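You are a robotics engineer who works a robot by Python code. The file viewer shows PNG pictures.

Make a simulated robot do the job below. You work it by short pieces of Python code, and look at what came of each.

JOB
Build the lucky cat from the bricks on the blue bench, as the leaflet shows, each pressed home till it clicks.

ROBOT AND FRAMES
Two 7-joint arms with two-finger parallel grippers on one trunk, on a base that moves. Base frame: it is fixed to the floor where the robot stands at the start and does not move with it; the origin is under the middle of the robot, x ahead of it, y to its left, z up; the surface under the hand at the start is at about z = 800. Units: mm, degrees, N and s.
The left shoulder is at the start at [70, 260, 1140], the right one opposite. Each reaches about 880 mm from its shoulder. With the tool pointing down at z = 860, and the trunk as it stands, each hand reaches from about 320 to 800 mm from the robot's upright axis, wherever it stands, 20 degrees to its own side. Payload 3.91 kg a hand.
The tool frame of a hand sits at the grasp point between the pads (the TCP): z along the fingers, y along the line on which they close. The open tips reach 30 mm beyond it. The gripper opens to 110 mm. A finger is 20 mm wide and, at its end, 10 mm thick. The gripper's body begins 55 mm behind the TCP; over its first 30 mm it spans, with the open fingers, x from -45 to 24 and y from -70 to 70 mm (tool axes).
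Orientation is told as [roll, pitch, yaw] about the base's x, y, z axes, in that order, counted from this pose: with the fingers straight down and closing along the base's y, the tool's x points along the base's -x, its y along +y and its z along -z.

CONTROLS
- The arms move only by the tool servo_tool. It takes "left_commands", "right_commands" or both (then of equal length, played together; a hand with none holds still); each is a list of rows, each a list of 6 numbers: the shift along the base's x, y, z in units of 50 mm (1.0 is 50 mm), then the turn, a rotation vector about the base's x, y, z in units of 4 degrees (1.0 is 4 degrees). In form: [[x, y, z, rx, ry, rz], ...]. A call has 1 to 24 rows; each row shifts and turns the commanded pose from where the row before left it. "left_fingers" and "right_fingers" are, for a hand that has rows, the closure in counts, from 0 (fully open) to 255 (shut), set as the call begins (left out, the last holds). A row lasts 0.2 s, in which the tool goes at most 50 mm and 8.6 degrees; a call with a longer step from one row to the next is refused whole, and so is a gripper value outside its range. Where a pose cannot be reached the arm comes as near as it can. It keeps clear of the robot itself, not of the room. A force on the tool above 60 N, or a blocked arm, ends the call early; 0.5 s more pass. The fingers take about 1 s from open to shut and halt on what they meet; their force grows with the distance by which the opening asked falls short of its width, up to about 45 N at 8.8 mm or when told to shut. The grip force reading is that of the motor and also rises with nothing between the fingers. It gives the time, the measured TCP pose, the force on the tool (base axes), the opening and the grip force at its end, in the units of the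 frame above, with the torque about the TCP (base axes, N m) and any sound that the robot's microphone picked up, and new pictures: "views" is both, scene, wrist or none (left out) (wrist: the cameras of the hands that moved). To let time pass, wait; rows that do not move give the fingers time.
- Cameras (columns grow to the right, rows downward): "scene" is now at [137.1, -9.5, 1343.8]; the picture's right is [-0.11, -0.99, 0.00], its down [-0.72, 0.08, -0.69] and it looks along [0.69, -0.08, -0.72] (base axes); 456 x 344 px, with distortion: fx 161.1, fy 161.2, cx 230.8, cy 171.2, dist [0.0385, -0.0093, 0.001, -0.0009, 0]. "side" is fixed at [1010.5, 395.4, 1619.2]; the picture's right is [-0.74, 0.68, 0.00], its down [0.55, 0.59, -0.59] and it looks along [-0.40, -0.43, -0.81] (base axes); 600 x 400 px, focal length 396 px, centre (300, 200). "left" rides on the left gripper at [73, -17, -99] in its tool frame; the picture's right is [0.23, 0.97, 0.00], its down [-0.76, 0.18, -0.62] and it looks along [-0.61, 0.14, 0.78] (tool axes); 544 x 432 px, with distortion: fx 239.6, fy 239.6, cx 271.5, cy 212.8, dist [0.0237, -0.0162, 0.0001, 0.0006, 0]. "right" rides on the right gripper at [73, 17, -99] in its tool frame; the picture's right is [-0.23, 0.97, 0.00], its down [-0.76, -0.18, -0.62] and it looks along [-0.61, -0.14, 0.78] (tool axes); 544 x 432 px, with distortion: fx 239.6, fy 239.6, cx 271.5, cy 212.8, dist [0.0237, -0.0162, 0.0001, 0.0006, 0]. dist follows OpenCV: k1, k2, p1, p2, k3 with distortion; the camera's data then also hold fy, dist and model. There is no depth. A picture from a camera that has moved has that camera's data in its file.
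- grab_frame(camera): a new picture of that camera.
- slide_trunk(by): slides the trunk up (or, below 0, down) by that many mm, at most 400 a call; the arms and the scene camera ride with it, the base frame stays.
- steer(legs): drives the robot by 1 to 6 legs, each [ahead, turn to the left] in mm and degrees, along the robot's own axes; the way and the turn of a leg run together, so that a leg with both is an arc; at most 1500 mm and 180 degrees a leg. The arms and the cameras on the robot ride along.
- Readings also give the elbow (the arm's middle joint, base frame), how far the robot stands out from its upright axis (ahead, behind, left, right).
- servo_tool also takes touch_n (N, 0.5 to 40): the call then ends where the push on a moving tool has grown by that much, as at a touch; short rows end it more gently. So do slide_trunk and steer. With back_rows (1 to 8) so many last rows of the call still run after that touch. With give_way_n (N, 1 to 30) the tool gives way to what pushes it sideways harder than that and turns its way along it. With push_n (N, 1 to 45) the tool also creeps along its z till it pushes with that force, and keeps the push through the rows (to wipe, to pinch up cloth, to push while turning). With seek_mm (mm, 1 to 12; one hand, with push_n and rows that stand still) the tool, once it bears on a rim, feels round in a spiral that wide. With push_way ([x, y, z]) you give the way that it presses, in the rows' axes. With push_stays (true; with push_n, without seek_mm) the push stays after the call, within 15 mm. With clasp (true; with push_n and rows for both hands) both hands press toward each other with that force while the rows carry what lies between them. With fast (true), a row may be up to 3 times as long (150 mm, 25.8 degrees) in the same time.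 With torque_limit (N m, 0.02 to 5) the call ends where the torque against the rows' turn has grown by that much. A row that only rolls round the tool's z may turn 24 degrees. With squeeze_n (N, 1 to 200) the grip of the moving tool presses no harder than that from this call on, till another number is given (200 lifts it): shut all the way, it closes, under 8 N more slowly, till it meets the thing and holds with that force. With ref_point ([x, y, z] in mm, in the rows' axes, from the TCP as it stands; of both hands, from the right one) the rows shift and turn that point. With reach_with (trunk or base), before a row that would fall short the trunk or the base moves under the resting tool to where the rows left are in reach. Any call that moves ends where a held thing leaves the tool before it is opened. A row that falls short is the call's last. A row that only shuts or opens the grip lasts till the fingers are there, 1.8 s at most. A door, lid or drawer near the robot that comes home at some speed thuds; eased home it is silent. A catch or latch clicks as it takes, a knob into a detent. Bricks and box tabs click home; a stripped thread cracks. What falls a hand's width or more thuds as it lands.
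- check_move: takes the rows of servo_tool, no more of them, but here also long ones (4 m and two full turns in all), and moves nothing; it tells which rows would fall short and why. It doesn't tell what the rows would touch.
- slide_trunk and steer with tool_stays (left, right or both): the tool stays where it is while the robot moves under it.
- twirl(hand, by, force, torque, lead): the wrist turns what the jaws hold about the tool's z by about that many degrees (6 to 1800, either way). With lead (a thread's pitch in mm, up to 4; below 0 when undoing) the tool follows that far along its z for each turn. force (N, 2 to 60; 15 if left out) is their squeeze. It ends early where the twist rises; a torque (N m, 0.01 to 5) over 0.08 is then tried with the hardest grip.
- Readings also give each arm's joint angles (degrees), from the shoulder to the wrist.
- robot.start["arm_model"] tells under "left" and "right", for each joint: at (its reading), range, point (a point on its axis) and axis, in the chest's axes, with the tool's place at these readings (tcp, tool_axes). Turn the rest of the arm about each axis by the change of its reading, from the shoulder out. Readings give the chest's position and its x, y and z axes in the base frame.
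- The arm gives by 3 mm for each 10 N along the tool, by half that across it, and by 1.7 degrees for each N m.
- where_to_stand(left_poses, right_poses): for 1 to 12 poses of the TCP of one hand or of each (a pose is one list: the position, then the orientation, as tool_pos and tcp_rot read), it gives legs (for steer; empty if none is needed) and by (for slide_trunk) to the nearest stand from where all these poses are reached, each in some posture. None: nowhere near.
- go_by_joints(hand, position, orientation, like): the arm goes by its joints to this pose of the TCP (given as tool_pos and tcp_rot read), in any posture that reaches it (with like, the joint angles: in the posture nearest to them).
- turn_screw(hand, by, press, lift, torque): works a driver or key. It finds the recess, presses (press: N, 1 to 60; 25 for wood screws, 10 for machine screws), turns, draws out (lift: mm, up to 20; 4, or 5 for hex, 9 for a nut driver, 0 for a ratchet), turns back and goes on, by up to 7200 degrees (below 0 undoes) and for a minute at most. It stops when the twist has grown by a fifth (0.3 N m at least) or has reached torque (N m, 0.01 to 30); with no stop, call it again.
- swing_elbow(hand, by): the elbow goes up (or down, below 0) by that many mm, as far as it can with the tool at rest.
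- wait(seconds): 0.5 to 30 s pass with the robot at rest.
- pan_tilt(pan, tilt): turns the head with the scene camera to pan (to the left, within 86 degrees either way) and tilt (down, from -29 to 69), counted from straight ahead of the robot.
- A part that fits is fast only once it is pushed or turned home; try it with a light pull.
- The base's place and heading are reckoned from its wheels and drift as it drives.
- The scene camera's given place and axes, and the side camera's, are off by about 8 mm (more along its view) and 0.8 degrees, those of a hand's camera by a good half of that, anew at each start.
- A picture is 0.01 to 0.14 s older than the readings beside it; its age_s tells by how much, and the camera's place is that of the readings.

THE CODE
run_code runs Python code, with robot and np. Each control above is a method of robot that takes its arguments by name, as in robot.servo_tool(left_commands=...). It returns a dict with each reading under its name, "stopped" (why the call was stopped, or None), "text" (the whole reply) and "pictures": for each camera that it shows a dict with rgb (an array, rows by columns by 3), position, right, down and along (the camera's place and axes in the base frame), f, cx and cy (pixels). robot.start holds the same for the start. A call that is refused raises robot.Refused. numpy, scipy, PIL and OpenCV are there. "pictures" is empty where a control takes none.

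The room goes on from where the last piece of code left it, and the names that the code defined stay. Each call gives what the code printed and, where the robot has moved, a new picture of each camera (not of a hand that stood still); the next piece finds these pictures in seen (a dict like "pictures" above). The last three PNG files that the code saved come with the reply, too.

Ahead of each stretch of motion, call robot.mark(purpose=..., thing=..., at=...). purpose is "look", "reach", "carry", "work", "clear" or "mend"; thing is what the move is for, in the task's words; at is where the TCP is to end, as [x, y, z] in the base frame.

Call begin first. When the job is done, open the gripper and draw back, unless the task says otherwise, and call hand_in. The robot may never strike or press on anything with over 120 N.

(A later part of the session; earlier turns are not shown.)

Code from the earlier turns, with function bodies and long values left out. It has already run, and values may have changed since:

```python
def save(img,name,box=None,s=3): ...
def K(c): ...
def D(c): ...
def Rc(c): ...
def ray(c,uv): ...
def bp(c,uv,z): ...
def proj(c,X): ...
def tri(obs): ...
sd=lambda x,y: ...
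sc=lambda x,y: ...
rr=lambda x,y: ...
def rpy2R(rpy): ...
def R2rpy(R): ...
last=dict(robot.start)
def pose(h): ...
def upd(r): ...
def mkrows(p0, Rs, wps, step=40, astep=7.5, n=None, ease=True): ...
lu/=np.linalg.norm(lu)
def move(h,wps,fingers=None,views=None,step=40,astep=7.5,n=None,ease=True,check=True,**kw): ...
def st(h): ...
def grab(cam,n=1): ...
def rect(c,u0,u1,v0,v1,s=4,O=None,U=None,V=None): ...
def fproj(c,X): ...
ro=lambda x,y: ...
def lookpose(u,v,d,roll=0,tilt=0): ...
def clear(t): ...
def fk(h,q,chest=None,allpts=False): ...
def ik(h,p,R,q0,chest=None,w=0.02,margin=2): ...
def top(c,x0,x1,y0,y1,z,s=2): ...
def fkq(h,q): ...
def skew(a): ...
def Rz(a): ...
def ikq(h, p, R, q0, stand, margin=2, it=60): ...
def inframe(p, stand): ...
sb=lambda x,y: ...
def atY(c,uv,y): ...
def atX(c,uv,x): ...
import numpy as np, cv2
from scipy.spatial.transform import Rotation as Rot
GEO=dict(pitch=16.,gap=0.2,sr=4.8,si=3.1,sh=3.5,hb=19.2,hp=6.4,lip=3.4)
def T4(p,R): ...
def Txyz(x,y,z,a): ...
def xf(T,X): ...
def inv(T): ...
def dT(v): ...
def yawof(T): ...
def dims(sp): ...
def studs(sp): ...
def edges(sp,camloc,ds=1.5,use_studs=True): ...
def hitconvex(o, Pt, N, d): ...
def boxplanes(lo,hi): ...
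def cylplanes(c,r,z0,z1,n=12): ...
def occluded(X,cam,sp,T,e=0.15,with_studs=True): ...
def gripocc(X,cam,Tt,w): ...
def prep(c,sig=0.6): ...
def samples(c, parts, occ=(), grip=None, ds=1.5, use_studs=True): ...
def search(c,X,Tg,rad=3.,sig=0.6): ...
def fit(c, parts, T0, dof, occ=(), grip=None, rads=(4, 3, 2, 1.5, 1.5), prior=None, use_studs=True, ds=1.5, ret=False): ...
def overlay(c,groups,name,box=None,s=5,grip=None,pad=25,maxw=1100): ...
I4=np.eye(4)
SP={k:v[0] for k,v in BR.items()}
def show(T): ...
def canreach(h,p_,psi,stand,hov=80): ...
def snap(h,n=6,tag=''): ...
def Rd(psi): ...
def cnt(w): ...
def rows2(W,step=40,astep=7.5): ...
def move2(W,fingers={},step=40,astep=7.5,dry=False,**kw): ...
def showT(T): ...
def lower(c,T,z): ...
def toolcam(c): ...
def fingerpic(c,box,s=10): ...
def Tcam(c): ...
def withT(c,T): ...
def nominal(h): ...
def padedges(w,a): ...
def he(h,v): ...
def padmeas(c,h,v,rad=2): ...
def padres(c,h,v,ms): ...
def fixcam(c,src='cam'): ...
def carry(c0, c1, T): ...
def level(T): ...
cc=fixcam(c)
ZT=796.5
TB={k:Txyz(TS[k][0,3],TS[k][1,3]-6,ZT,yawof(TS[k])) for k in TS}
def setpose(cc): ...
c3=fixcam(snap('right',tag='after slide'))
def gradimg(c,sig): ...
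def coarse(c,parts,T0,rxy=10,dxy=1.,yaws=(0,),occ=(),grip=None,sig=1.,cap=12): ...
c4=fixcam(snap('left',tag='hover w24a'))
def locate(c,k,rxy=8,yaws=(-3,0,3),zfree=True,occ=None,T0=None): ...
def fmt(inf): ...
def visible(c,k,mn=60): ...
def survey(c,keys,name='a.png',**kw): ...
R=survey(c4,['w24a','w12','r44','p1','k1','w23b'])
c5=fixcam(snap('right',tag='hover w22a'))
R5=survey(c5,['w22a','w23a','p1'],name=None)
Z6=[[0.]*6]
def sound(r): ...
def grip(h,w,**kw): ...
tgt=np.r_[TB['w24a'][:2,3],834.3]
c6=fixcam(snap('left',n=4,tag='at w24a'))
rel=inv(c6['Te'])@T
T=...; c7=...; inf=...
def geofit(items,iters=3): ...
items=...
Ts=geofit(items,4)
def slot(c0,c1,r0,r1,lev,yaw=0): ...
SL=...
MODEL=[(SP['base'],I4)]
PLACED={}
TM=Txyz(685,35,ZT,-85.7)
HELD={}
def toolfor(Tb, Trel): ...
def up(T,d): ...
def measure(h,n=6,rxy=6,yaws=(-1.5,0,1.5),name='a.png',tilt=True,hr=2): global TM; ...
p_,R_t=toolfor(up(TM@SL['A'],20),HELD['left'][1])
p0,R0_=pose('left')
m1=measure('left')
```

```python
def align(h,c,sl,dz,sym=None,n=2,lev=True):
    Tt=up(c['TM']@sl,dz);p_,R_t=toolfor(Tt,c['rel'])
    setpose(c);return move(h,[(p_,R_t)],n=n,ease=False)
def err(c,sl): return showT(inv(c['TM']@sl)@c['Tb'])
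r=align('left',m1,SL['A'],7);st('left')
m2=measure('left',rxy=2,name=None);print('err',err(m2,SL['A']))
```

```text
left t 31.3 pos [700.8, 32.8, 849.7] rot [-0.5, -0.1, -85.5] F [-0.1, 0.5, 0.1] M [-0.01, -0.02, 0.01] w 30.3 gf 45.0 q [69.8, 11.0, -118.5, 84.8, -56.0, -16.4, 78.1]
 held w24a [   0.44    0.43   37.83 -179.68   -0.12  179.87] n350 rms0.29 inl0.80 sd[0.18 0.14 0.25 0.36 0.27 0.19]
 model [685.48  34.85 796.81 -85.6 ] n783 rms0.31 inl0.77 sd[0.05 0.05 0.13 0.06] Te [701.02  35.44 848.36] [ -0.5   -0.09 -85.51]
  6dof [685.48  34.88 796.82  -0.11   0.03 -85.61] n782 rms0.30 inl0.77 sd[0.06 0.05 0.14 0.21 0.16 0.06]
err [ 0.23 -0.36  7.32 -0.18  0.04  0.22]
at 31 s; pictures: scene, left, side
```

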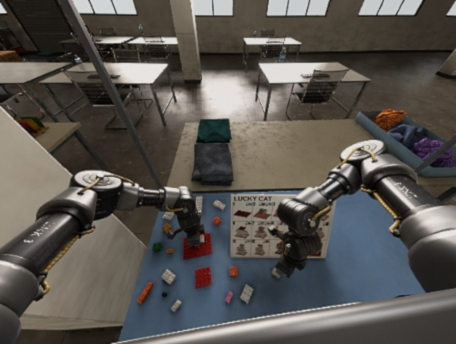

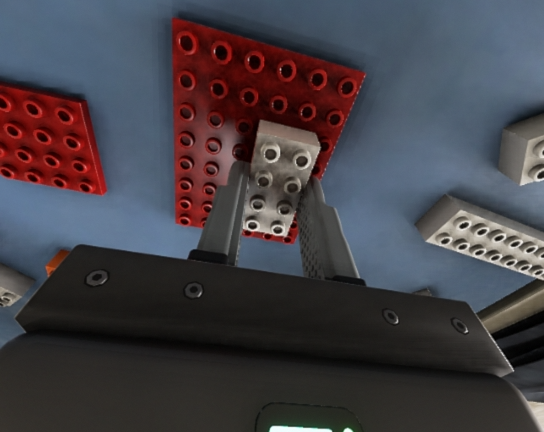

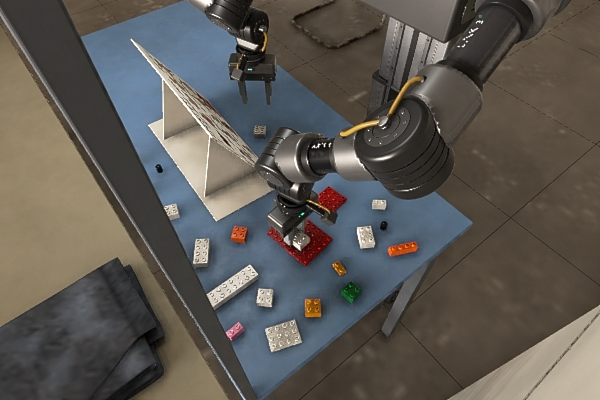

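```python
def down(h,d,stepmm=2.,dxy=(0,0),touch=12,**kw):
    n=int(np.ceil(d/stepmm));rows=[[0,0,-d/n/50,0,0,0] for i in range(n)]
    rows[0][0]=float(dxy[0])/50;rows[0][1]=float(dxy[1])/50
    r=upd(robot.servo_tool(**{h+'_commands':rows},touch_n=touch,**kw));return r
def dxy_of(c,sl):
    return ((c['TM']@sl)[:2,3]-c['Tb'][:2,3])
robot.mark(purpose='work',thing='white 2x4 brick (step 2): press home',at=[701.,35.,841.])
r=down('left',15,dxy=dxy_of(m2,SL['A']),touch=15);print(r['text'][:900]);print([k for k in r if k not in robot.start])
m3=measure('left',rxy=2);print('err',err(m3,SL['A']))
```

```text
time_s: 33.2
left_tool_pos: [700.7, 33.4, 845.7]
left_tcp_rot: [-0.5, -0.1, -85.5]
left_ft_force: [0.7, 0.1, 0.9]
left_moment: [0.03, 0.0, -0.03]
left_gripper_width: 30.3
left_gripper_force: 45.6
left_joint angles: [69.3, 10.9, -118.4, 83.7, -55.8, -16.4, 77.2]
left_elbow: [677.1, 226.2, 1242.6]
right_tool_pos: [535.7, -297.3, 949.2]
right_tcp_rot: [-0.3, -0.1, -135.1]
right_ft_force: [0.1, 0.5, 0.0]
right_moment: [0.0, -0.02, 0.0]
right_gripper_width: 52.2
right_gripper_force: 0.2
right_joint angles: [76.1, 26.8, -124.5, 135.4, -67.8, -37.1, -30.0]
right_elbow: [664.8, -484.6, 1287.7]
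left joints allow a turn about the tool's z of: [260.0, -110.0]
trunk travel left (down, up): [-901.0, 39.0]
robot x, y, heading: [260.5, -73.8, -0.0]
stands out: [525.0, 284.0, 382.0, 485.0]
chest position: [259.2, -79.8, 1391.1]
chest axes: [[1.0, 0.0013, 0.0], [-0.0013, 1.0, 0.0001], [0.0, -0.0001, 1.0]
["left joints allow a turn about the tool's z of", 'stopped in row 7 (left hand)']
 held w24a [   0.38    0.46   37.87 -179.7    -0.01  179.9 ] n354 rms0.28 inl0.80 sd[0.18 0.14 0.24 0.36 0.27 0.19]
 model [686.8   33.21 796.68 -85.62] n807 rms0.32 inl0.74 sd[0.05 0.05 0.12 0.05] Te [702.47  34.14 844.3 ] [ -0.41  -0.09 -85.51]
  6dof [686.81  33.27 796.77   0.07  -0.01 -85.6 ] n800 rms0.31 inl0.76 sd[0.05 0.05 0.13 0.2  0.15 0.06]
err [-0.05 -0.12  3.34 -0.11 -0.08  0.21]
at 33 s; pictures: scene, left, side, a.png
```

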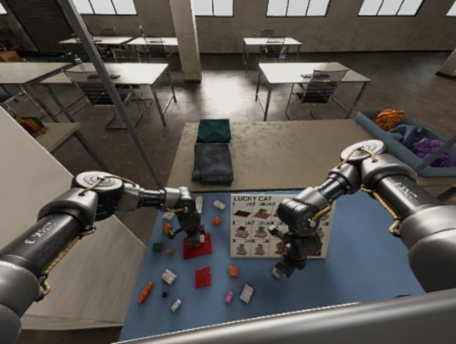

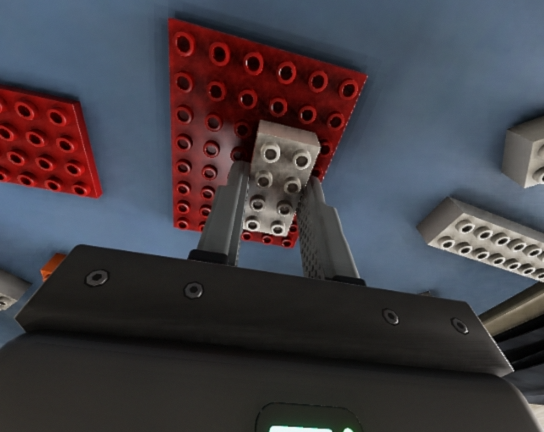

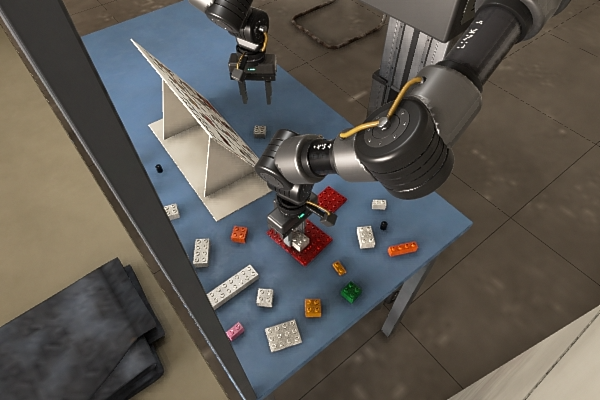

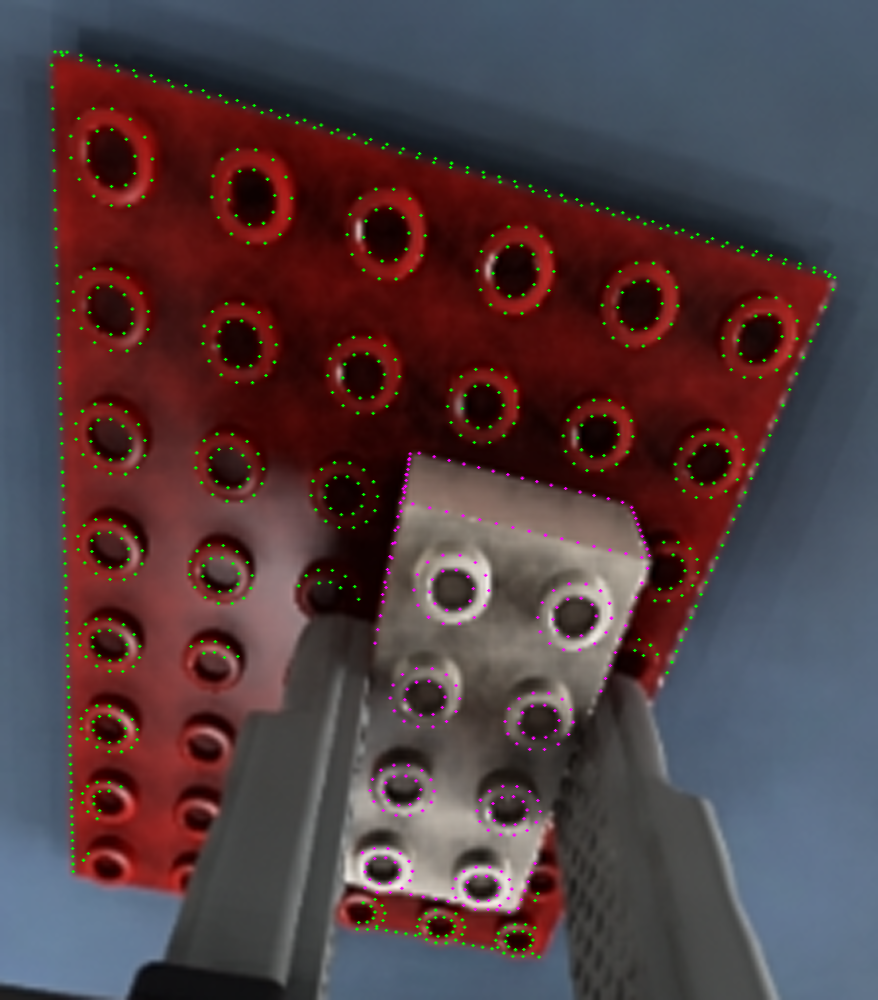

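```python
def tail(r):
    t=r['text'];i=t.find('head pan');return t[i:].split('\n',1)[1] if '\n' in t[i:] else ''
r=upd(robot.servo_tool(left_commands=Z6*3,push_n=32));st('left');print(tail(r));print([ (k,r[k]) for k in r if k not in robot.start])
m4=measure('left',rxy=2,name=None);print('err',err(m4,SL['A']))
```

```text
left t 34.1 pos [701.2, 33.3, 841.9] rot [-0.4, 0.0, -85.6] F [-3.9, 3.1, 24.9] M [0.05, 0.08, 0.13] w 30.3 gf 45.0 q [68.8, 10.7, -118.4, 82.8, -55.5, -16.5, 76.6]
heard: click
[('left_mean force', [-1.68, 1.69, 16.78]), ('right_mean force', [0.22, 0.28, 0.08]), ("left joints allow a turn about the tool's z of", [260.0, -110.0]), ('heard', 'click')]
 held w24a [   0.35    0.46   37.91 -179.69    0.06  179.94] n353 rms0.28 inl0.83 sd[0.18 0.14 0.24 0.36 0.26 0.19]
 model [686.33  33.64 796.25 -85.71] n798 rms0.31 inl0.78 sd[0.05 0.05 0.12 0.05] Te [701.95  34.44 840.72] [ -0.29  -0.08 -85.61]
  6dof [686.33  33.63 796.24  -0.09  -0.03 -85.72] n795 rms0.31 inl0.79 sd[0.05 0.05 0.13 0.19 0.14 0.06]
err [ 0.08 -0.08  0.16  0.03 -0.14  0.16]
at 34 s; pictures: scene, left, side
```

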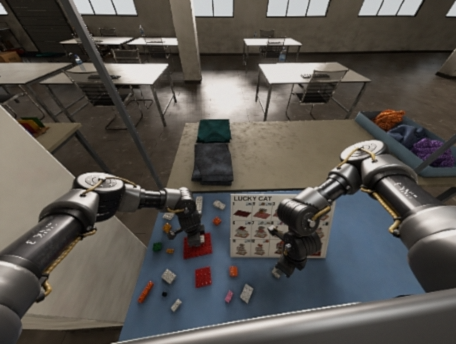

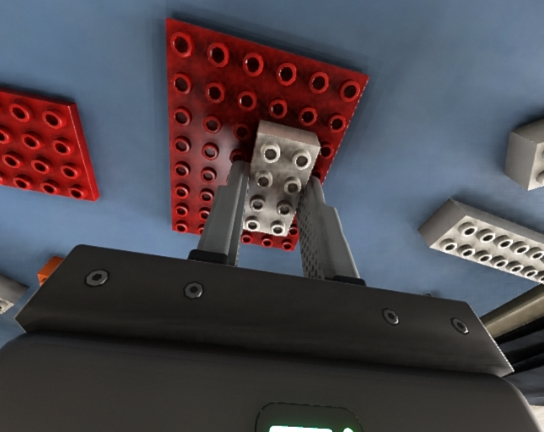

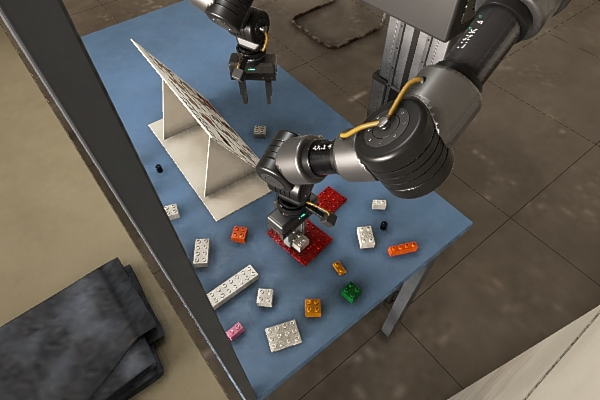

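```python
g=robot.grab_frame(camera='left');print({k:g[k] for k in g if 'left_' in k})
def placed(h,sl):
    k=HELD[h][0];MODEL.append((SP[k],SL[sl]));PLACED[sl]=k;HELD[h]=None;TB.pop(k,None)
placed('left','A')
robot.mark(purpose='clear',thing='white 2x4 brick (step 2)',at=[702.,34.,885.])
t0=last['time_s'];r=grip('left',46);st('left');print(tail(r))
```

```text
{}
left t 35.8 pos [703.2, 34.3, 842.7] rot [-0.4, 0.0, -85.5] F [0.0, 0.2, -0.3] M [0.01, 0.02, 0.01] w 46.2 gf 0.1 q [68.9, 10.7, -118.3, 82.9, -55.6, -16.5, 76.7]
at 36 s; pictures: scene, left, side
```

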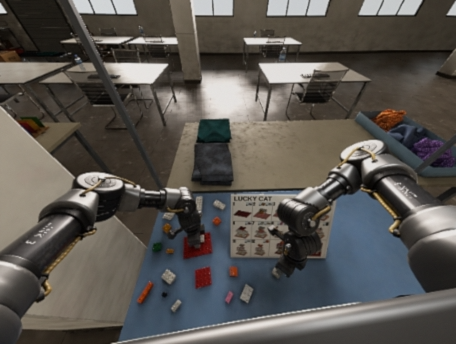

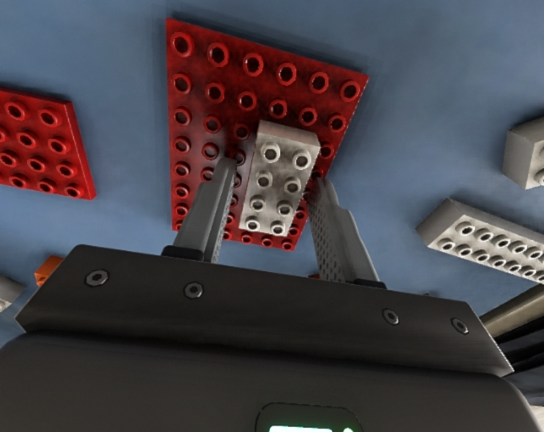

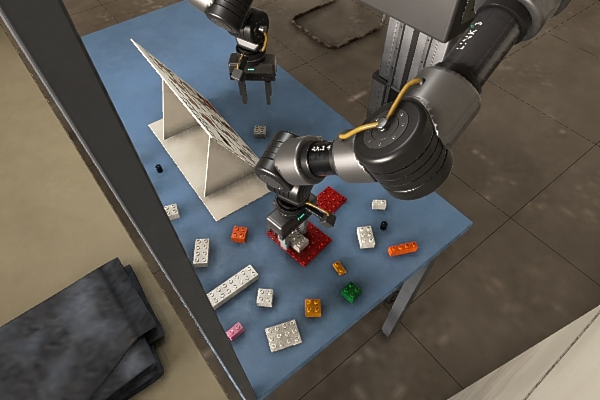

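```python
def boxpts(lo,hi,ds=5):
    ax=[np.linspace(lo[i],hi[i],max(2,int((hi[i]-lo[i])/ds)+1)) for i in range(3)]
    G_=np.stack(np.meshgrid(*ax,indexing='ij'),-1).reshape(-1,3)
    on=np.zeros(len(G_),bool)
    for i in range(3): on|=(G_[:,i]==ax[i][0])|(G_[:,i]==ax[i][-1])
    return G_[on]
def handpts(h,w):
    s=1 if h=='right' else -1;out={}
    out['finger']=np.concatenate([boxpts([-10,min(sy*w/2,sy*(w/2+th)),z0],[10,max(sy*w/2,sy*(w/2+th)),z1],2.5) for sy in(-1,1) for th,z0,z1 in((10,8,30),(17,-55,8))])
    out['body']=np.r_[boxpts([-45,-70,-130],[24,70,-55],12),boxpts([50,17*s-28,-135],[100,17*s+28,-85],10),boxpts([-55,-55,-250],[55,55,-130],15)]
    return out
def sdbox(Y,lo,hi):
    d=np.maximum(np.array(lo)-Y,Y-np.array(hi));return np.linalg.norm(np.maximum(d,0),axis=1)+np.minimum(d.max(1),0)
LEAF=T4([612,-108,798],np.c_[lu,np.array([.50,-.079,.862]),np.cross(lu,[.50,-.079,.862])])
def obstacles(skip=()):
    O=[]
    for k,T in TB.items():
        if k=='base' or k in skip or any(v and v[0]==k for v in HELD.values()): continue
        a,b,hh=dims(SP[k]);O.append((k,T,[-a,-b,0],[a,b,hh+4.3]))
    for i,(sp,t) in enumerate(MODEL):
        a,b,hh=dims(sp);O.append(('M%d'%i,TM@t,[-a,-b,0],[a,b,hh]));O.append(('Ms%d'%i,TM@t,[-a+3.2,-b+3.2,hh],[a-3.2,b-3.2,hh+4.3]))
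    O.append(('leaflet',LEAF,[0,0,-5],[410,315,2]))
    return O
def clearance(h,p,R,w,skip=(),held=True):
    H=handpts(h,w);T=T4(p,R)
    if held and HELD.get(h):
        k,Trel=HELD[h];a,b,hh=dims(SP[k]);H['held']=xf(Trel,boxpts([-a,-b,0],[a,b,hh],4))
    res={}
    for nm,X in H.items():
        Xw=xf(T,X);best=(1e9,'')
        for k,To,lo,hi in obstacles(skip):
            if k!='leaflet' and np.linalg.norm(To[:2,3]-p[:2])>220: continue
            d=sdbox(xf(inv(To),Xw),lo,hi).min()
            if d<best[0]: best=(round(float(d),1),k)
        res[nm]=best
    return res
def pathclear(h,wps,w,step=40,astep=7.5,skip=(),first=1):
    p,R=pose(h);rows=mkrows(p,R,wps,step,astep);out=[]
    for i,rw in enumerate(rows):
        for f in(.5,.5):
            p=p+np.array(rw[:3])*50*f;R=Rot.from_rotvec(np.radians(np.array(rw[3:])*4*f)).as_matrix()@R
            cl_=clearance(h,p,R,w,skip);k=min(cl_,key=lambda k:cl_[k][0]);out.append((cl_[k][0],k[0]+':'+cl_[k][1]))
    return out
def graspT(k,psi,offx=0,tip=8.,z=None):
    T=TB[k];a=yawof(T)
    if SP[k][2]!='r': psi=a+90*np.round((psi-a)/90)
    R=Rd(psi);p=np.r_[T[:2,3],(T[2,3] if z is None else z)+30+tip]-R[:,0]*offx
    return p,R,psi
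def transit(h,p1,R1,zs,lift=25,drop=0):
    p0,R0_=pose(h);W=[]
    rv=Rot.from_matrix(R1@R0_.T).as_rotvec();Ri=lambda f:Rot.from_rotvec(rv*f).as_matrix()@R0_
    d=p1[:2]-p0[:2];L=np.linalg.norm(d)+1e-9;e=d/L
    if p0[2]<zs-1:
        W.append((np.r_[p0[:2],min(p0[2]+lift,zs)],R0_))
        if p0[2]+lift<zs: W.append((np.r_[p0[:2]+e*min(15,L/4),zs],Ri(.05)))
    if p1[2]<zs-1: W.append((np.r_[p1[:2]-e*min(12,L/4),zs],Ri(.97)))
    W.append((p1,R1));return W
def showclear(o): print(' '.join('%.0f%s'%(d,'' if d>12 else '('+k+')') for d,k in o))
p_,R_t,psi=graspT('y22',-131);W=transit('left',p_+[0,0,62],R_t,890,lift=28);showclear(pathclear('left',W,46));print(clearance('left',p_,R_t,46,skip=['y22']))
robot.mark(purpose='reach',thing='yellow 2x2 brick (step 2)',at=[float(x) for x in p_])
r=move('left',W);st('left')
c8=fixcam(snap('left',tag='hover y22'));setpose(c8)
R=survey(c8,['y22','w34','w22b','p2','g22','y12','w28'])
```

```text
6(f:M1) 11(f:Ms1) 21 34 35 35 37 41 48 57 58 52 49 46 46 46 47 47
{'finger': (13.4, 'w34'), 'body': (69.5, 'g22')}
left t 38.2 pos [782.5, 180.3, 885.9] rot [-0.1, -0.2, -131.0] F [0.1, -0.1, 0.3] M [-0.01, 0.02, -0.02] w 46.2 gf 0.1 q [78.6, 25.2, -123.9, 79.8, -50.2, -3.6, 15.3]
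y22 [785.11 185.32 796.1   49.08] d [ 1.25  4.46 -0.4   0.18] n245 rms0.21 inl0.85 sd[0.28 0.09 0.62 0.37]
w34 [867.89 185.54 796.42 -24.25] d [ 1.8   4.22 -0.08  0.56] n476 rms0.21 inl0.86 sd[0.13 0.08 0.3  0.13]
w22b [844.99  99.93 796.24  42.96] d [ 2.35  3.77 -0.26 -1.86] n194 rms0.24 inl0.75 sd[0.41 0.7  0.9  0.48]
p2 [936.36 114.61 795.89  -0.  ] d [ 2.66  3.99 -0.61  1.61] n156 rms0.24 inl0.74 sd[0.61 0.71 0.87 0.72]
g22 [698.04 215.42 794.06   4.56] d [-1.12  3.13 -2.44  1.6 ] n232 rms0.33 inl0.69 sd[0.55 0.12 0.74 0.4 ]
w28 [887.71  32.45 796.34  -3.25] d [ 3.05  3.42 -0.16  0.12] n526 rms0.28 inl0.89 sd[0.31 0.54 0.43 0.19]
at 38 s; pictures: scene, left, side, a.png
```

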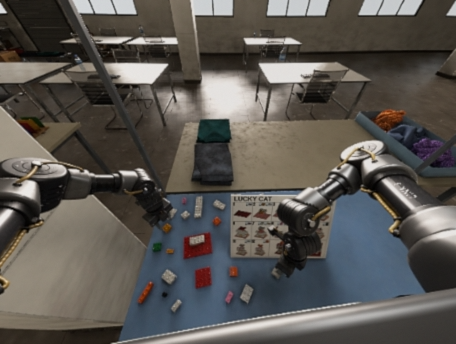

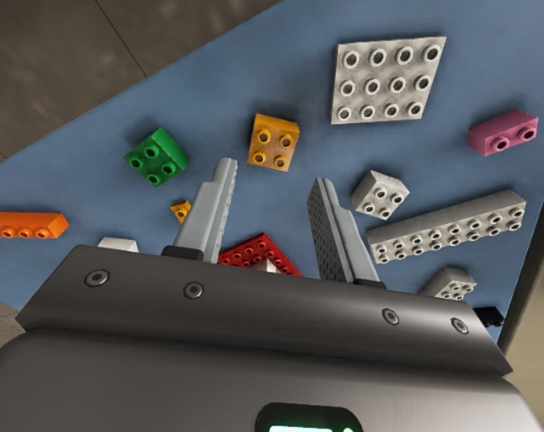

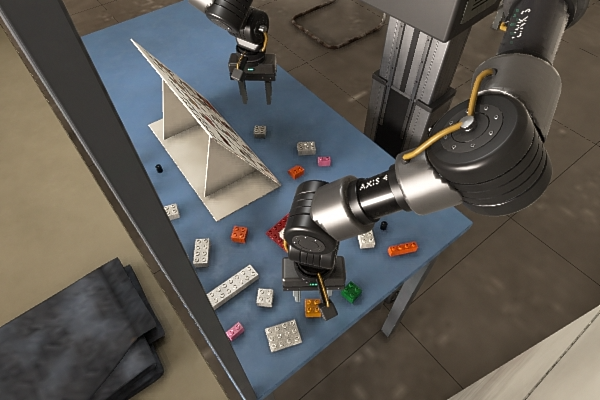

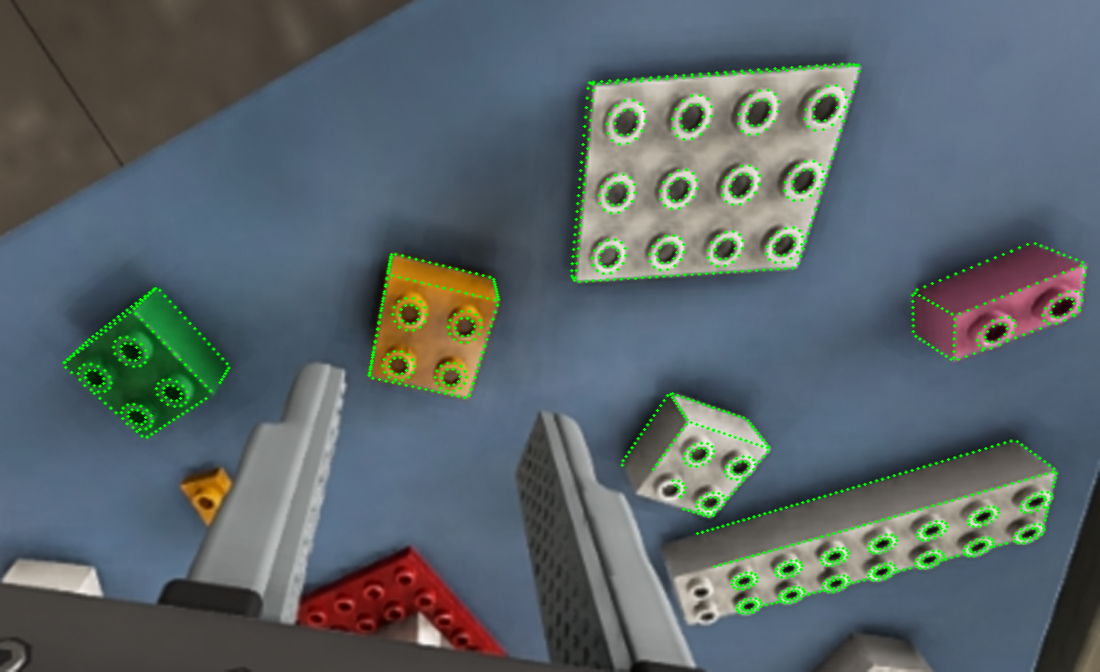

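```python
def keep(R):
    for k,(T,inf) in R.items():
        if inf['inl']>.6 and inf['n']>80: T=T.copy();TB[k]=T
keep(R)
def grasp(h,k,psi,label,offx=0,tip=8.,squeeze=None,tol=2.5):
    p_,R_t,psi=graspT(k,psi,offx,tip,z=np.clip(TB[k][2,3],ZT-1,ZT+1))
    robot.mark(purpose='reach',thing=label,at=[float(x) for x in p_])
    p0,_=pose(h);hz=dims(SP[k])[2]+4.3-tip+8
    W=([(p_+[0,0,hz],R_t)] if p0[2]>p_[2]+hz+5 else [])+[(p_,R_t)]
    r=move(h,W,step=22)
    c=fixcam(snap(h,n=3,tag='at '+k));setpose(c);T,inf=locate(c,k,rxy=3,yaws=(0,));rel=inv(c['Te'])@T
    print(' open',showT(rel),fmt(inf),'F',last[h+'_ft_force'])
    if not(inf['inl']>.5 and abs(rel[0,3]-offx)<tol and abs(rel[1,3])<3 and abs(rel[2,3]-30-tip)<2):
        overlay(c,[[(SP[k],T)]],'a.png',grip=c['grip'],s=5);raise RuntimeError('not as expected')
    r=grip(h,0,**({} if squeeze is None else dict(squeeze_n=squeeze)))
    c=fixcam(snap(h,n=4,tag='grip '+k));setpose(c)
    rel2=rel.copy();rel2[1,3]=.3
    T,inf=locate(c,k,rxy=2,yaws=(0,),T0=c['Te']@rel2);HELD[h]=(k,inv(c['Te'])@T)
    print(' shut',showT(HELD[h][1]),fmt(inf),'w',last[h+'_gripper_width'],last[h+'_gripper_force'])
    return c
def symslot(h,sl,psi):
    # the turn of the slot (by the part's symmetry) that gives the tool yaw nearest to psi
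    k,Trel=HELD[h];sp=SP[k];best=None
    if sp[2]=='r':
        a=R2rpy(toolfor(TM@SL[sl],Trel)[1])[2];return SL[sl]@Txyz(0,0,0,psi-a)
    for a in ((0,) if sp[2]=='s' else (0,90,180,270) if sp[0]==sp[1] else (0,180)):
        S_=SL[sl]@Txyz(0,0,0,a);y=R2rpy(toolfor(TM@S_,Trel)[1])[2];d=abs((y-psi+180)%360-180)
        if best is None or d<best[0]: best=(d,S_)
    assert best[0]<30,best[0]
    return best[1]
def modeltop(): return TM[2,3]+max(t[2,3]+dims(sp)[2] for sp,t in MODEL)+4.3
def carry_to(h,sl,psi,label,dz=14,zs=None,W=None,dry=False,**kw):
    global CUR
    CUR=symslot(h,sl,psi);k,Trel=HELD[h]
    p_,R_t=toolfor(up(TM@CUR,dz),Trel)
    if zs is None: zs=max(modeltop(),822)+Trel[2,3]+14
    if W is None: W=transit(h,p_,R_t,zs)
    else: W=W+[(p_,R_t)]
    w=last[h+'_gripper_width']+1.5;showclear(pathclear(h,W,w));print('seat',clearance(h,p_-[0,0,dz],R_t,w,held=False))
    if dry: move2({h:W},dry=True);return
    robot.mark(purpose='carry',thing=label,at=[float(x) for x in p_-[0,0,dz]])
    r=move(h,W,**kw);c=measure(h,rxy=4,tilt=False);print('err',err(c,CUR));return c
c=grasp('left','y22',-131,'yellow 2x2 brick (step 2)')
m=carry_to('left','Y',-175.7,'yellow 2x2 brick (step 2)',dz=30)
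```

```text
open [ -0.31   2.34  38.6  179.99  -0.31  -0.05] n233 rms0.30 inl0.80 sd[0.26 0.1  0.42 0.34] F [0.5, 0.3, 0.6]
 shut [ -0.36   0.48  38.96 179.99  -0.31  -0.29] n167 rms0.28 inl0.84 sd[0.3  0.14 0.52 0.47] w 30.3 45.0
21 27 36 48 49 51 42 35 33 25 18 14 14 14 14 14 10(h:Ms1) 7(h:Ms1)
seat {'finger': (4.6, 'Ms0'), 'body': (70.6, 'Ms1')}
 held y22 [ -0.19   0.45  39.13 179.89   0.45  -0.6 ] n204 rms0.32 inl0.81 sd[0.25 0.19 0.35 0.45 0.39 0.45]
 model [687.29  34.58 796.78 -85.68] n1245 rms0.32 inl0.78 sd[0.04 0.04 0.12 0.05] Te [672.14  34.06 870.65] [  -0.      0.2  -175.91]
err [ 0.8   0.18 28.33 -0.11 -0.65  0.37]
at 42 s; pictures: scene, left, side, a.png
```

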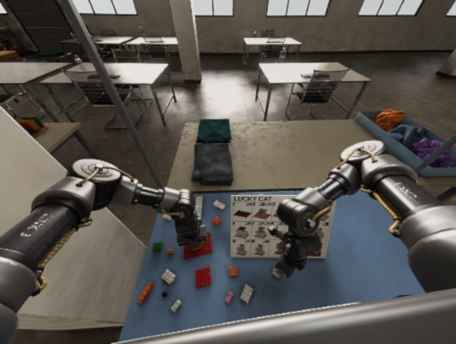

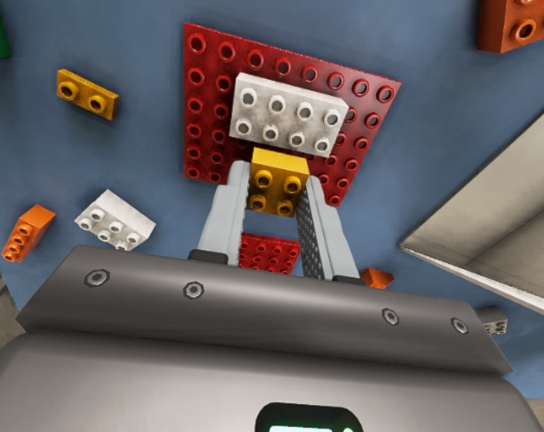

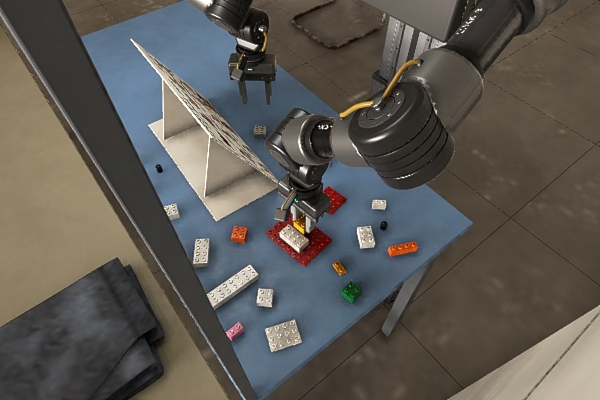

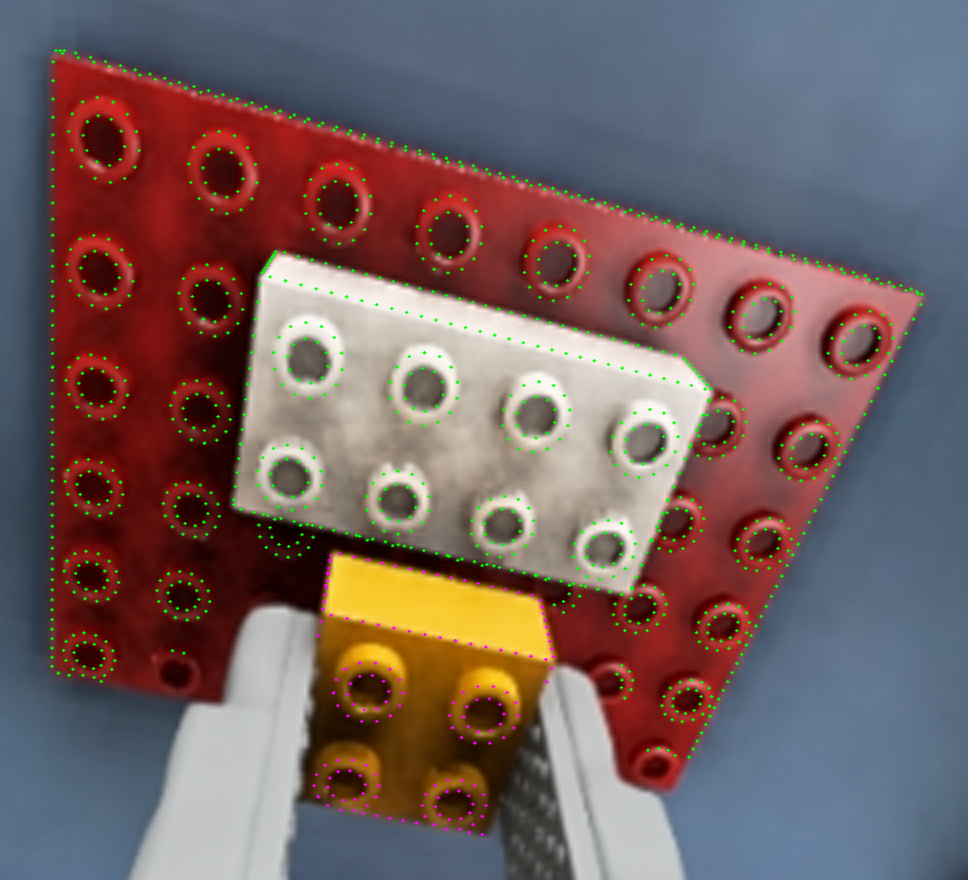

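```python
def errM(c,sl=None):
    sl=CUR if sl is None else sl
    A=inv(c['TM'])@c['Tb'];d=A[:3,3]-sl[:3,3];rv=np.degrees(Rot.from_matrix(A[:3,:3]@sl[:3,:3].T).as_rotvec());return np.r_[d,rv].round(2)
def target(c,dz,away=(0,0),tiltgain=1.):
    S_=CUR.copy();S_[:2,3]+=away;Tt=up(c['TM']@S_,dz)
    rv=Rot.from_matrix(Tt[:3,:3]@c['Tb'][:3,:3].T).as_rotvec();rv[:2]*=tiltgain
    if SP[HELD[c['hand']][0]][2]=='r': rv[2]=0
    Tt[:3,:3]=Rot.from_rotvec(rv).as_matrix()@c['Tb'][:3,:3]
    return toolfor(Tt,c['rel'])
def lower_to(h,c,dz,away=(0,0),tiltgain=.7,touch=8,name=None,stepmm=6):
    p_,R_t=target(c,dz,away,tiltgain);setpose(c);p0,R0_=pose(h);d=p_-p0
    n=max(1,int(np.ceil(abs(d[2])/stepmm)));rows=[[0,0,d[2]/n/50,0,0,0] for i in range(n)]
    rows[0][:2]=list(d[:2]/50);rows[0][3:]=list(np.degrees(Rot.from_matrix(R_t@R0_.T).as_rotvec())/4)
    r=upd(robot.servo_tool(**{h+'_commands':[[float(x) for x in rw] for rw in rows]},**({'touch_n':touch} if touch else {})))
    print('lower: stopped',r['stopped'],'F',last[h+'_ft_force'],r.get('heard'))
    c=measure(h,rxy=2,yaws=(0,),name=name,tilt=False);print('err',errM(c));return c
print(errM(m))
m=lower_to('left',m,7,away=(0,-1.0))
```

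```text
[-0.18  0.8  28.33  0.65 -0.11  0.37]
lower: stopped None F [-0.5, 0.5, 0.8] None
 held y22 [ -0.4    0.54  39.27 179.93   0.44  -0.44] n173 rms0.40 inl0.58 sd[0.31 0.23 0.39 0.52 0.44 0.48]
 model [686.98  33.39 796.96 -85.77] n1158 rms0.32 inl0.76 sd[0.04 0.04 0.09 0.04] Te [670.55  33.16 849.3 ] [   0.04   -0.31 -176.49]
err [-0.42 -1.02  6.67  0.13 -0.1  -0.28]
at 44 s; pictures: scene, left, side
```

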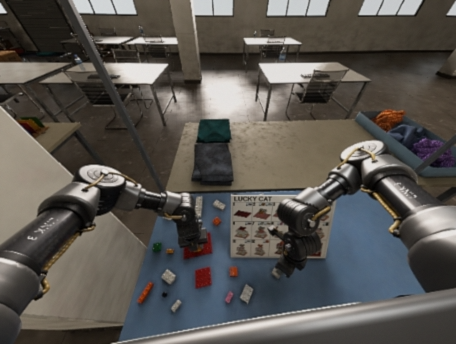

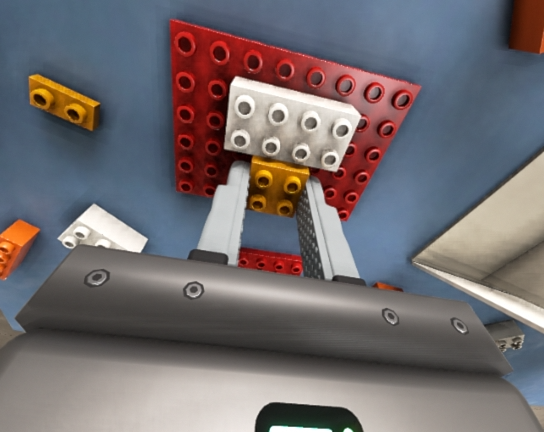

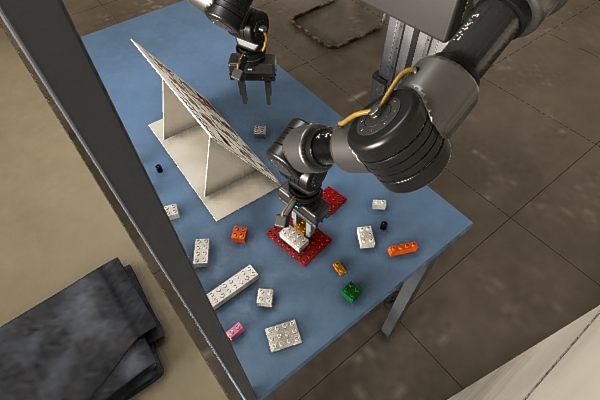

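```python
def measure(h,n=6,rxy=6,yaws=(-1.5,0,1.5),name='a.png',tilt=False,hr=2,hprior=(1,1,.4,.5,.5,.7),update=True):
    global TM
    c=fixcam(snap(h,n=n));setpose(c);occ=[]
    if HELD.get(h): k,Trel=HELD[h];Tb=c['Te']@Trel;occ=[(SP[k],Tb)]
    T,s_=coarse(c,MODEL,TM,rxy,1.,yaws,occ,c['grip']) if rxy else (TM,0)
    T,inf=fit(c,MODEL,T,[0,1,2,5],occ,c['grip'],rads=(3,2,1.5,1.5))
    s=''
    if HELD.get(h):
        d=[0,1,2,3,4] if SP[k][2]=='r' else list(range(6));mo=[(sp,T@t) for sp,t in MODEL]
        if hr>2: Tb,_=coarse(c,[(SP[k],I4)],Tb,hr,.7,(0,),mo,c['grip'])
        Tb,infb=fit(c,[(SP[k],I4)],Tb,d,mo,c['grip'],rads=(2,2,1.5,1.5),prior=list(hprior),ds=1.)
        occ=[(SP[k],Tb)];c['Tb']=Tb;c['rel']=inv(c['Te'])@Tb;c['binf']=infb
        print(' held',k,showT(c['rel']),fmt(infb))
        if update and infb['inl']>.6: HELD[h]=(k,c['rel'])
    print(' model',show(T),fmt(inf),'Te',c['Te'][:3,3].round(1),R2rpy(c['Te'][:3,:3]).round(1))
    if tilt:
        T6,inf6=fit(c,MODEL,T,range(6),occ,c['grip'],rads=(1.5,1.5));print('  6dof',showT(T6),fmt(inf6));c['TM6']=T6
    c['TM']=T;c['minf']=inf
    if inf['inl']>.5: TM=T
    if name: overlay(c,[[(sp,T@t) for sp,t in MODEL]]+([occ] if occ else []),name,grip=c['grip'],s=4,pad=12,maxw=900)
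    return c
def push(h,F,rows=3,name=None,**kw):
    r=upd(robot.servo_tool(**{h+'_commands':Z6*rows},push_n=F,**kw))
    print('push: heard',r.get('heard'),'stopped',r['stopped'],'F',last[h+'_ft_force'],'M',last[h+'_moment'],tail(r).replace('\n','|')[:200])
    c=measure(h,rxy=2,yaws=(0,),name=name,update=False);c['heard']=r.get('heard')
    if HELD.get(h): print('err',errM(c))
    return c
robot.mark(purpose='work',thing='yellow 2x2 brick (step 2): press home',at=[671.,33.,842.])
m=lower_to('left',m,2.5,away=(0,-.1),stepmm=2.5)
e=errM(m)
if np.abs(e[:2]).max()<.7: m=push('left',28,name='a.png')
```

```text
lower: stopped None F [-0.7, 0.1, 0.0] None
 held y22 [  0.02   0.49  39.   179.95  -0.21  -0.26] n139 rms0.25 inl0.86 sd[0.29 0.22 0.34 0.46 0.4  0.42]
 model [686.81  34.44 796.19 -86.32] n1118 rms0.34 inl0.74 sd[0.04 0.04 0.09 0.04] Te [670.9  33.9 845. ] [  -0.    -0.2 -176.3]
err [ 0.05  0.    3.4  -0.43 -0.04  0.25]
push: heard click stopped None F [-2.2, 3.0, 24.0] M [0.07, -0.05, 0.04] heard: click
 held y22 [ -0.17   0.51  38.84 179.9   -0.52  -0.23] n110 rms0.35 inl0.66 sd[0.32 0.23 0.36 0.47 0.44 0.49]
 model [687.03  34.09 796.6  -86.31] n1122 rms0.33 inl0.75 sd[0.04 0.04 0.09 0.04] Te [670.9  33.4 841.8] [  -0.1    0.2 -176.3]
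err [ 0.14 -0.18 -0.08 -0.35 -0.    0.2 ]
at 45 s; pictures: scene, left, side, a.png
```

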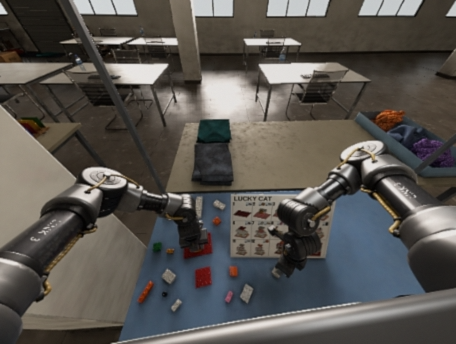

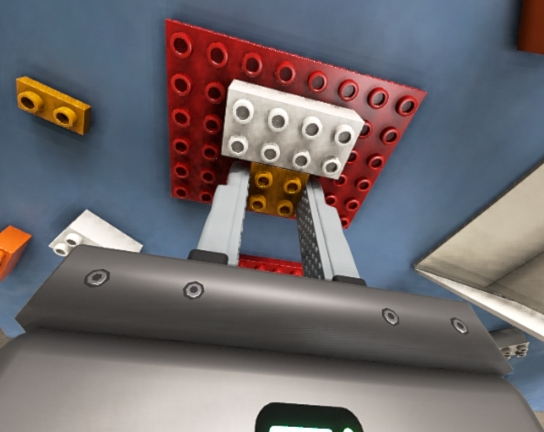

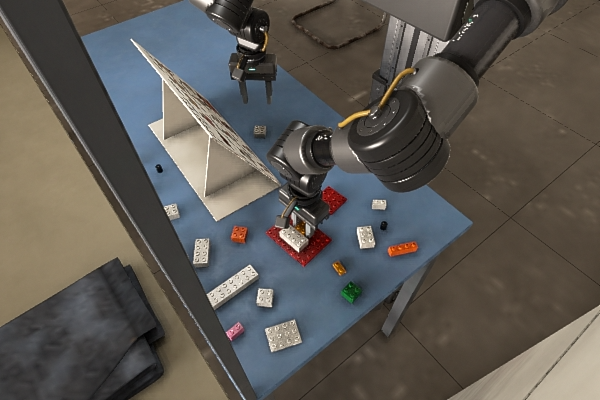

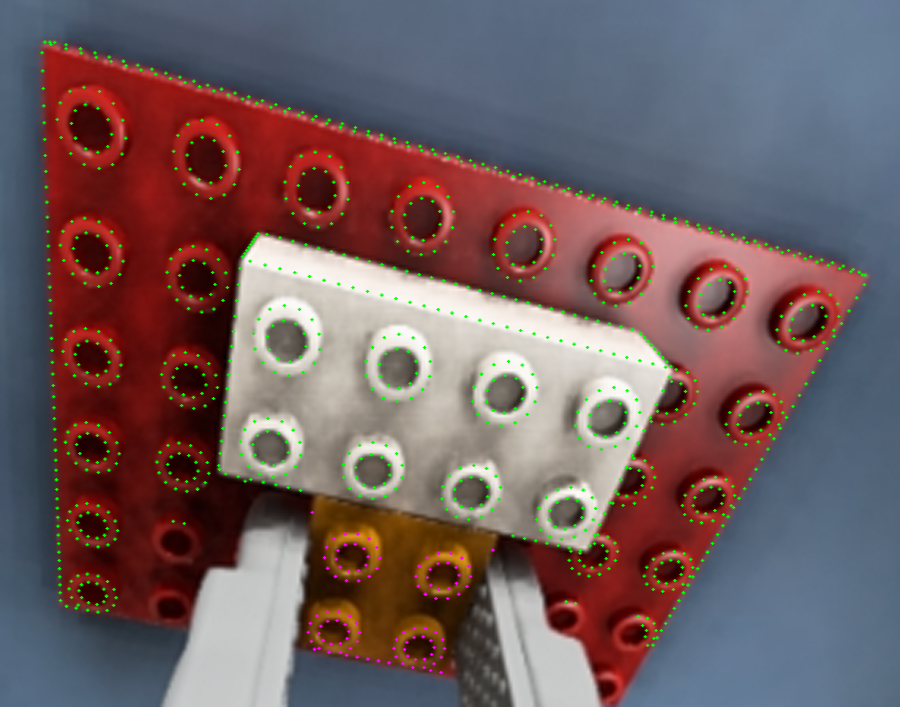

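```python
def release(h,sl,w,label):
    placed(h,sl);p,_=pose(h)
    robot.mark(purpose='clear',thing=label,at=[float(p[0]),float(p[1]),float(p[2]+35)])
    r=grip(h,w);print('released w',last[h+'_gripper_width'],'F',last[h+'_ft_force'],r.get('heard'))
def hover(h,k,psi,label,w,offx=0,tip=8,hz=55,zs=None,W=None,keys=None,sag=0,lift=28,other=None,name='a.png',dry=False):
    p_,R_t,psi=graspT(k,psi,offx,tip,z=ZT)
    if zs is None: zs=max(modeltop(),822)+30+14
    W=transit(h,p_+[0,0,hz],R_t,zs,lift=lift) if W is None else W+[(p_+[0,0,hz],R_t)]
    showclear(pathclear(h,W,max(w,last[h+'_gripper_width'])));print('at grasp',clearance(h,p_,R_t,w,skip=[k]))
    WW={h:W}
    if other: WW.update(other)
    if dry: move2(WW,dry=True);return
    if sag: last[h+'_tool_pos']=list(np.array(last[h+'_tool_pos'])-[0,0,sag])
    robot.mark(purpose='reach',thing=label,at=[float(x) for x in p_])
    r=move2(WW,fingers={h:cnt(w)})
    c=fixcam(snap(h,tag='hover '+k));setpose(c);print('hover off',(c['Te'][:3,3]-p_-[0,0,hz]).round(1),'elbow',last[h+'_elbow'])
    R=survey(c,[k]+[x for x in (keys or []) if x in TB],name=name);keep(R);return c
for k in TB:
    if k in('w24b','o22','o14','y12','s1','w23c','k2','k12','w23d','s2'): TB[k][:2,3]+=[2,3.5]
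release('left','Y',46,'yellow 2x2 brick (step 2)')
c=hover('left','w22b',-137,'white 2x2 brick (step 3)',46,offx=-12,sag=8,keys=['w28','p2','w24b','o22'])
```

```text
released w 46.4 F [0.2, 0.2, 0.2] None
6(f:M2) 10(f:Ms2) 9(f:Ms1) 15 17 18 25 35 45 37 34 36 37 38 39 40
at grasp {'finger': (23.8, 'w28'), 'body': (69.7, 'w28')}
hover off [ 1.3 -0.4  0.3] elbow [688.1, 224.6, 1276.7]
w22b [844.39  99.46 796.74  42.85] d [-0.6  -0.47  0.5  -0.11] n237 rms0.19 inl0.80 sd[0.37 0.1  0.68 0.4 ]
w28 [886.95  31.81 796.85  -3.08] d [-0.76 -0.64  0.51  0.17] n431 rms0.19 inl0.92 sd[0.09 0.22 0.27 0.13]
p2 [935.61 113.96 795.69  -0.04] d [-0.75 -0.65 -0.2  -0.04] n167 rms0.20 inl0.83 sd[0.2  0.26 0.74 0.46]
w24b [883.42 -83.54 796.42  51.82] d [ 1.55 -2.65 -0.08 -0.43] n74 rms0.26 inl0.78 sd[1.59 1.52 1.45 1.86]
at 49 s; pictures: scene, left, side, a.png
```

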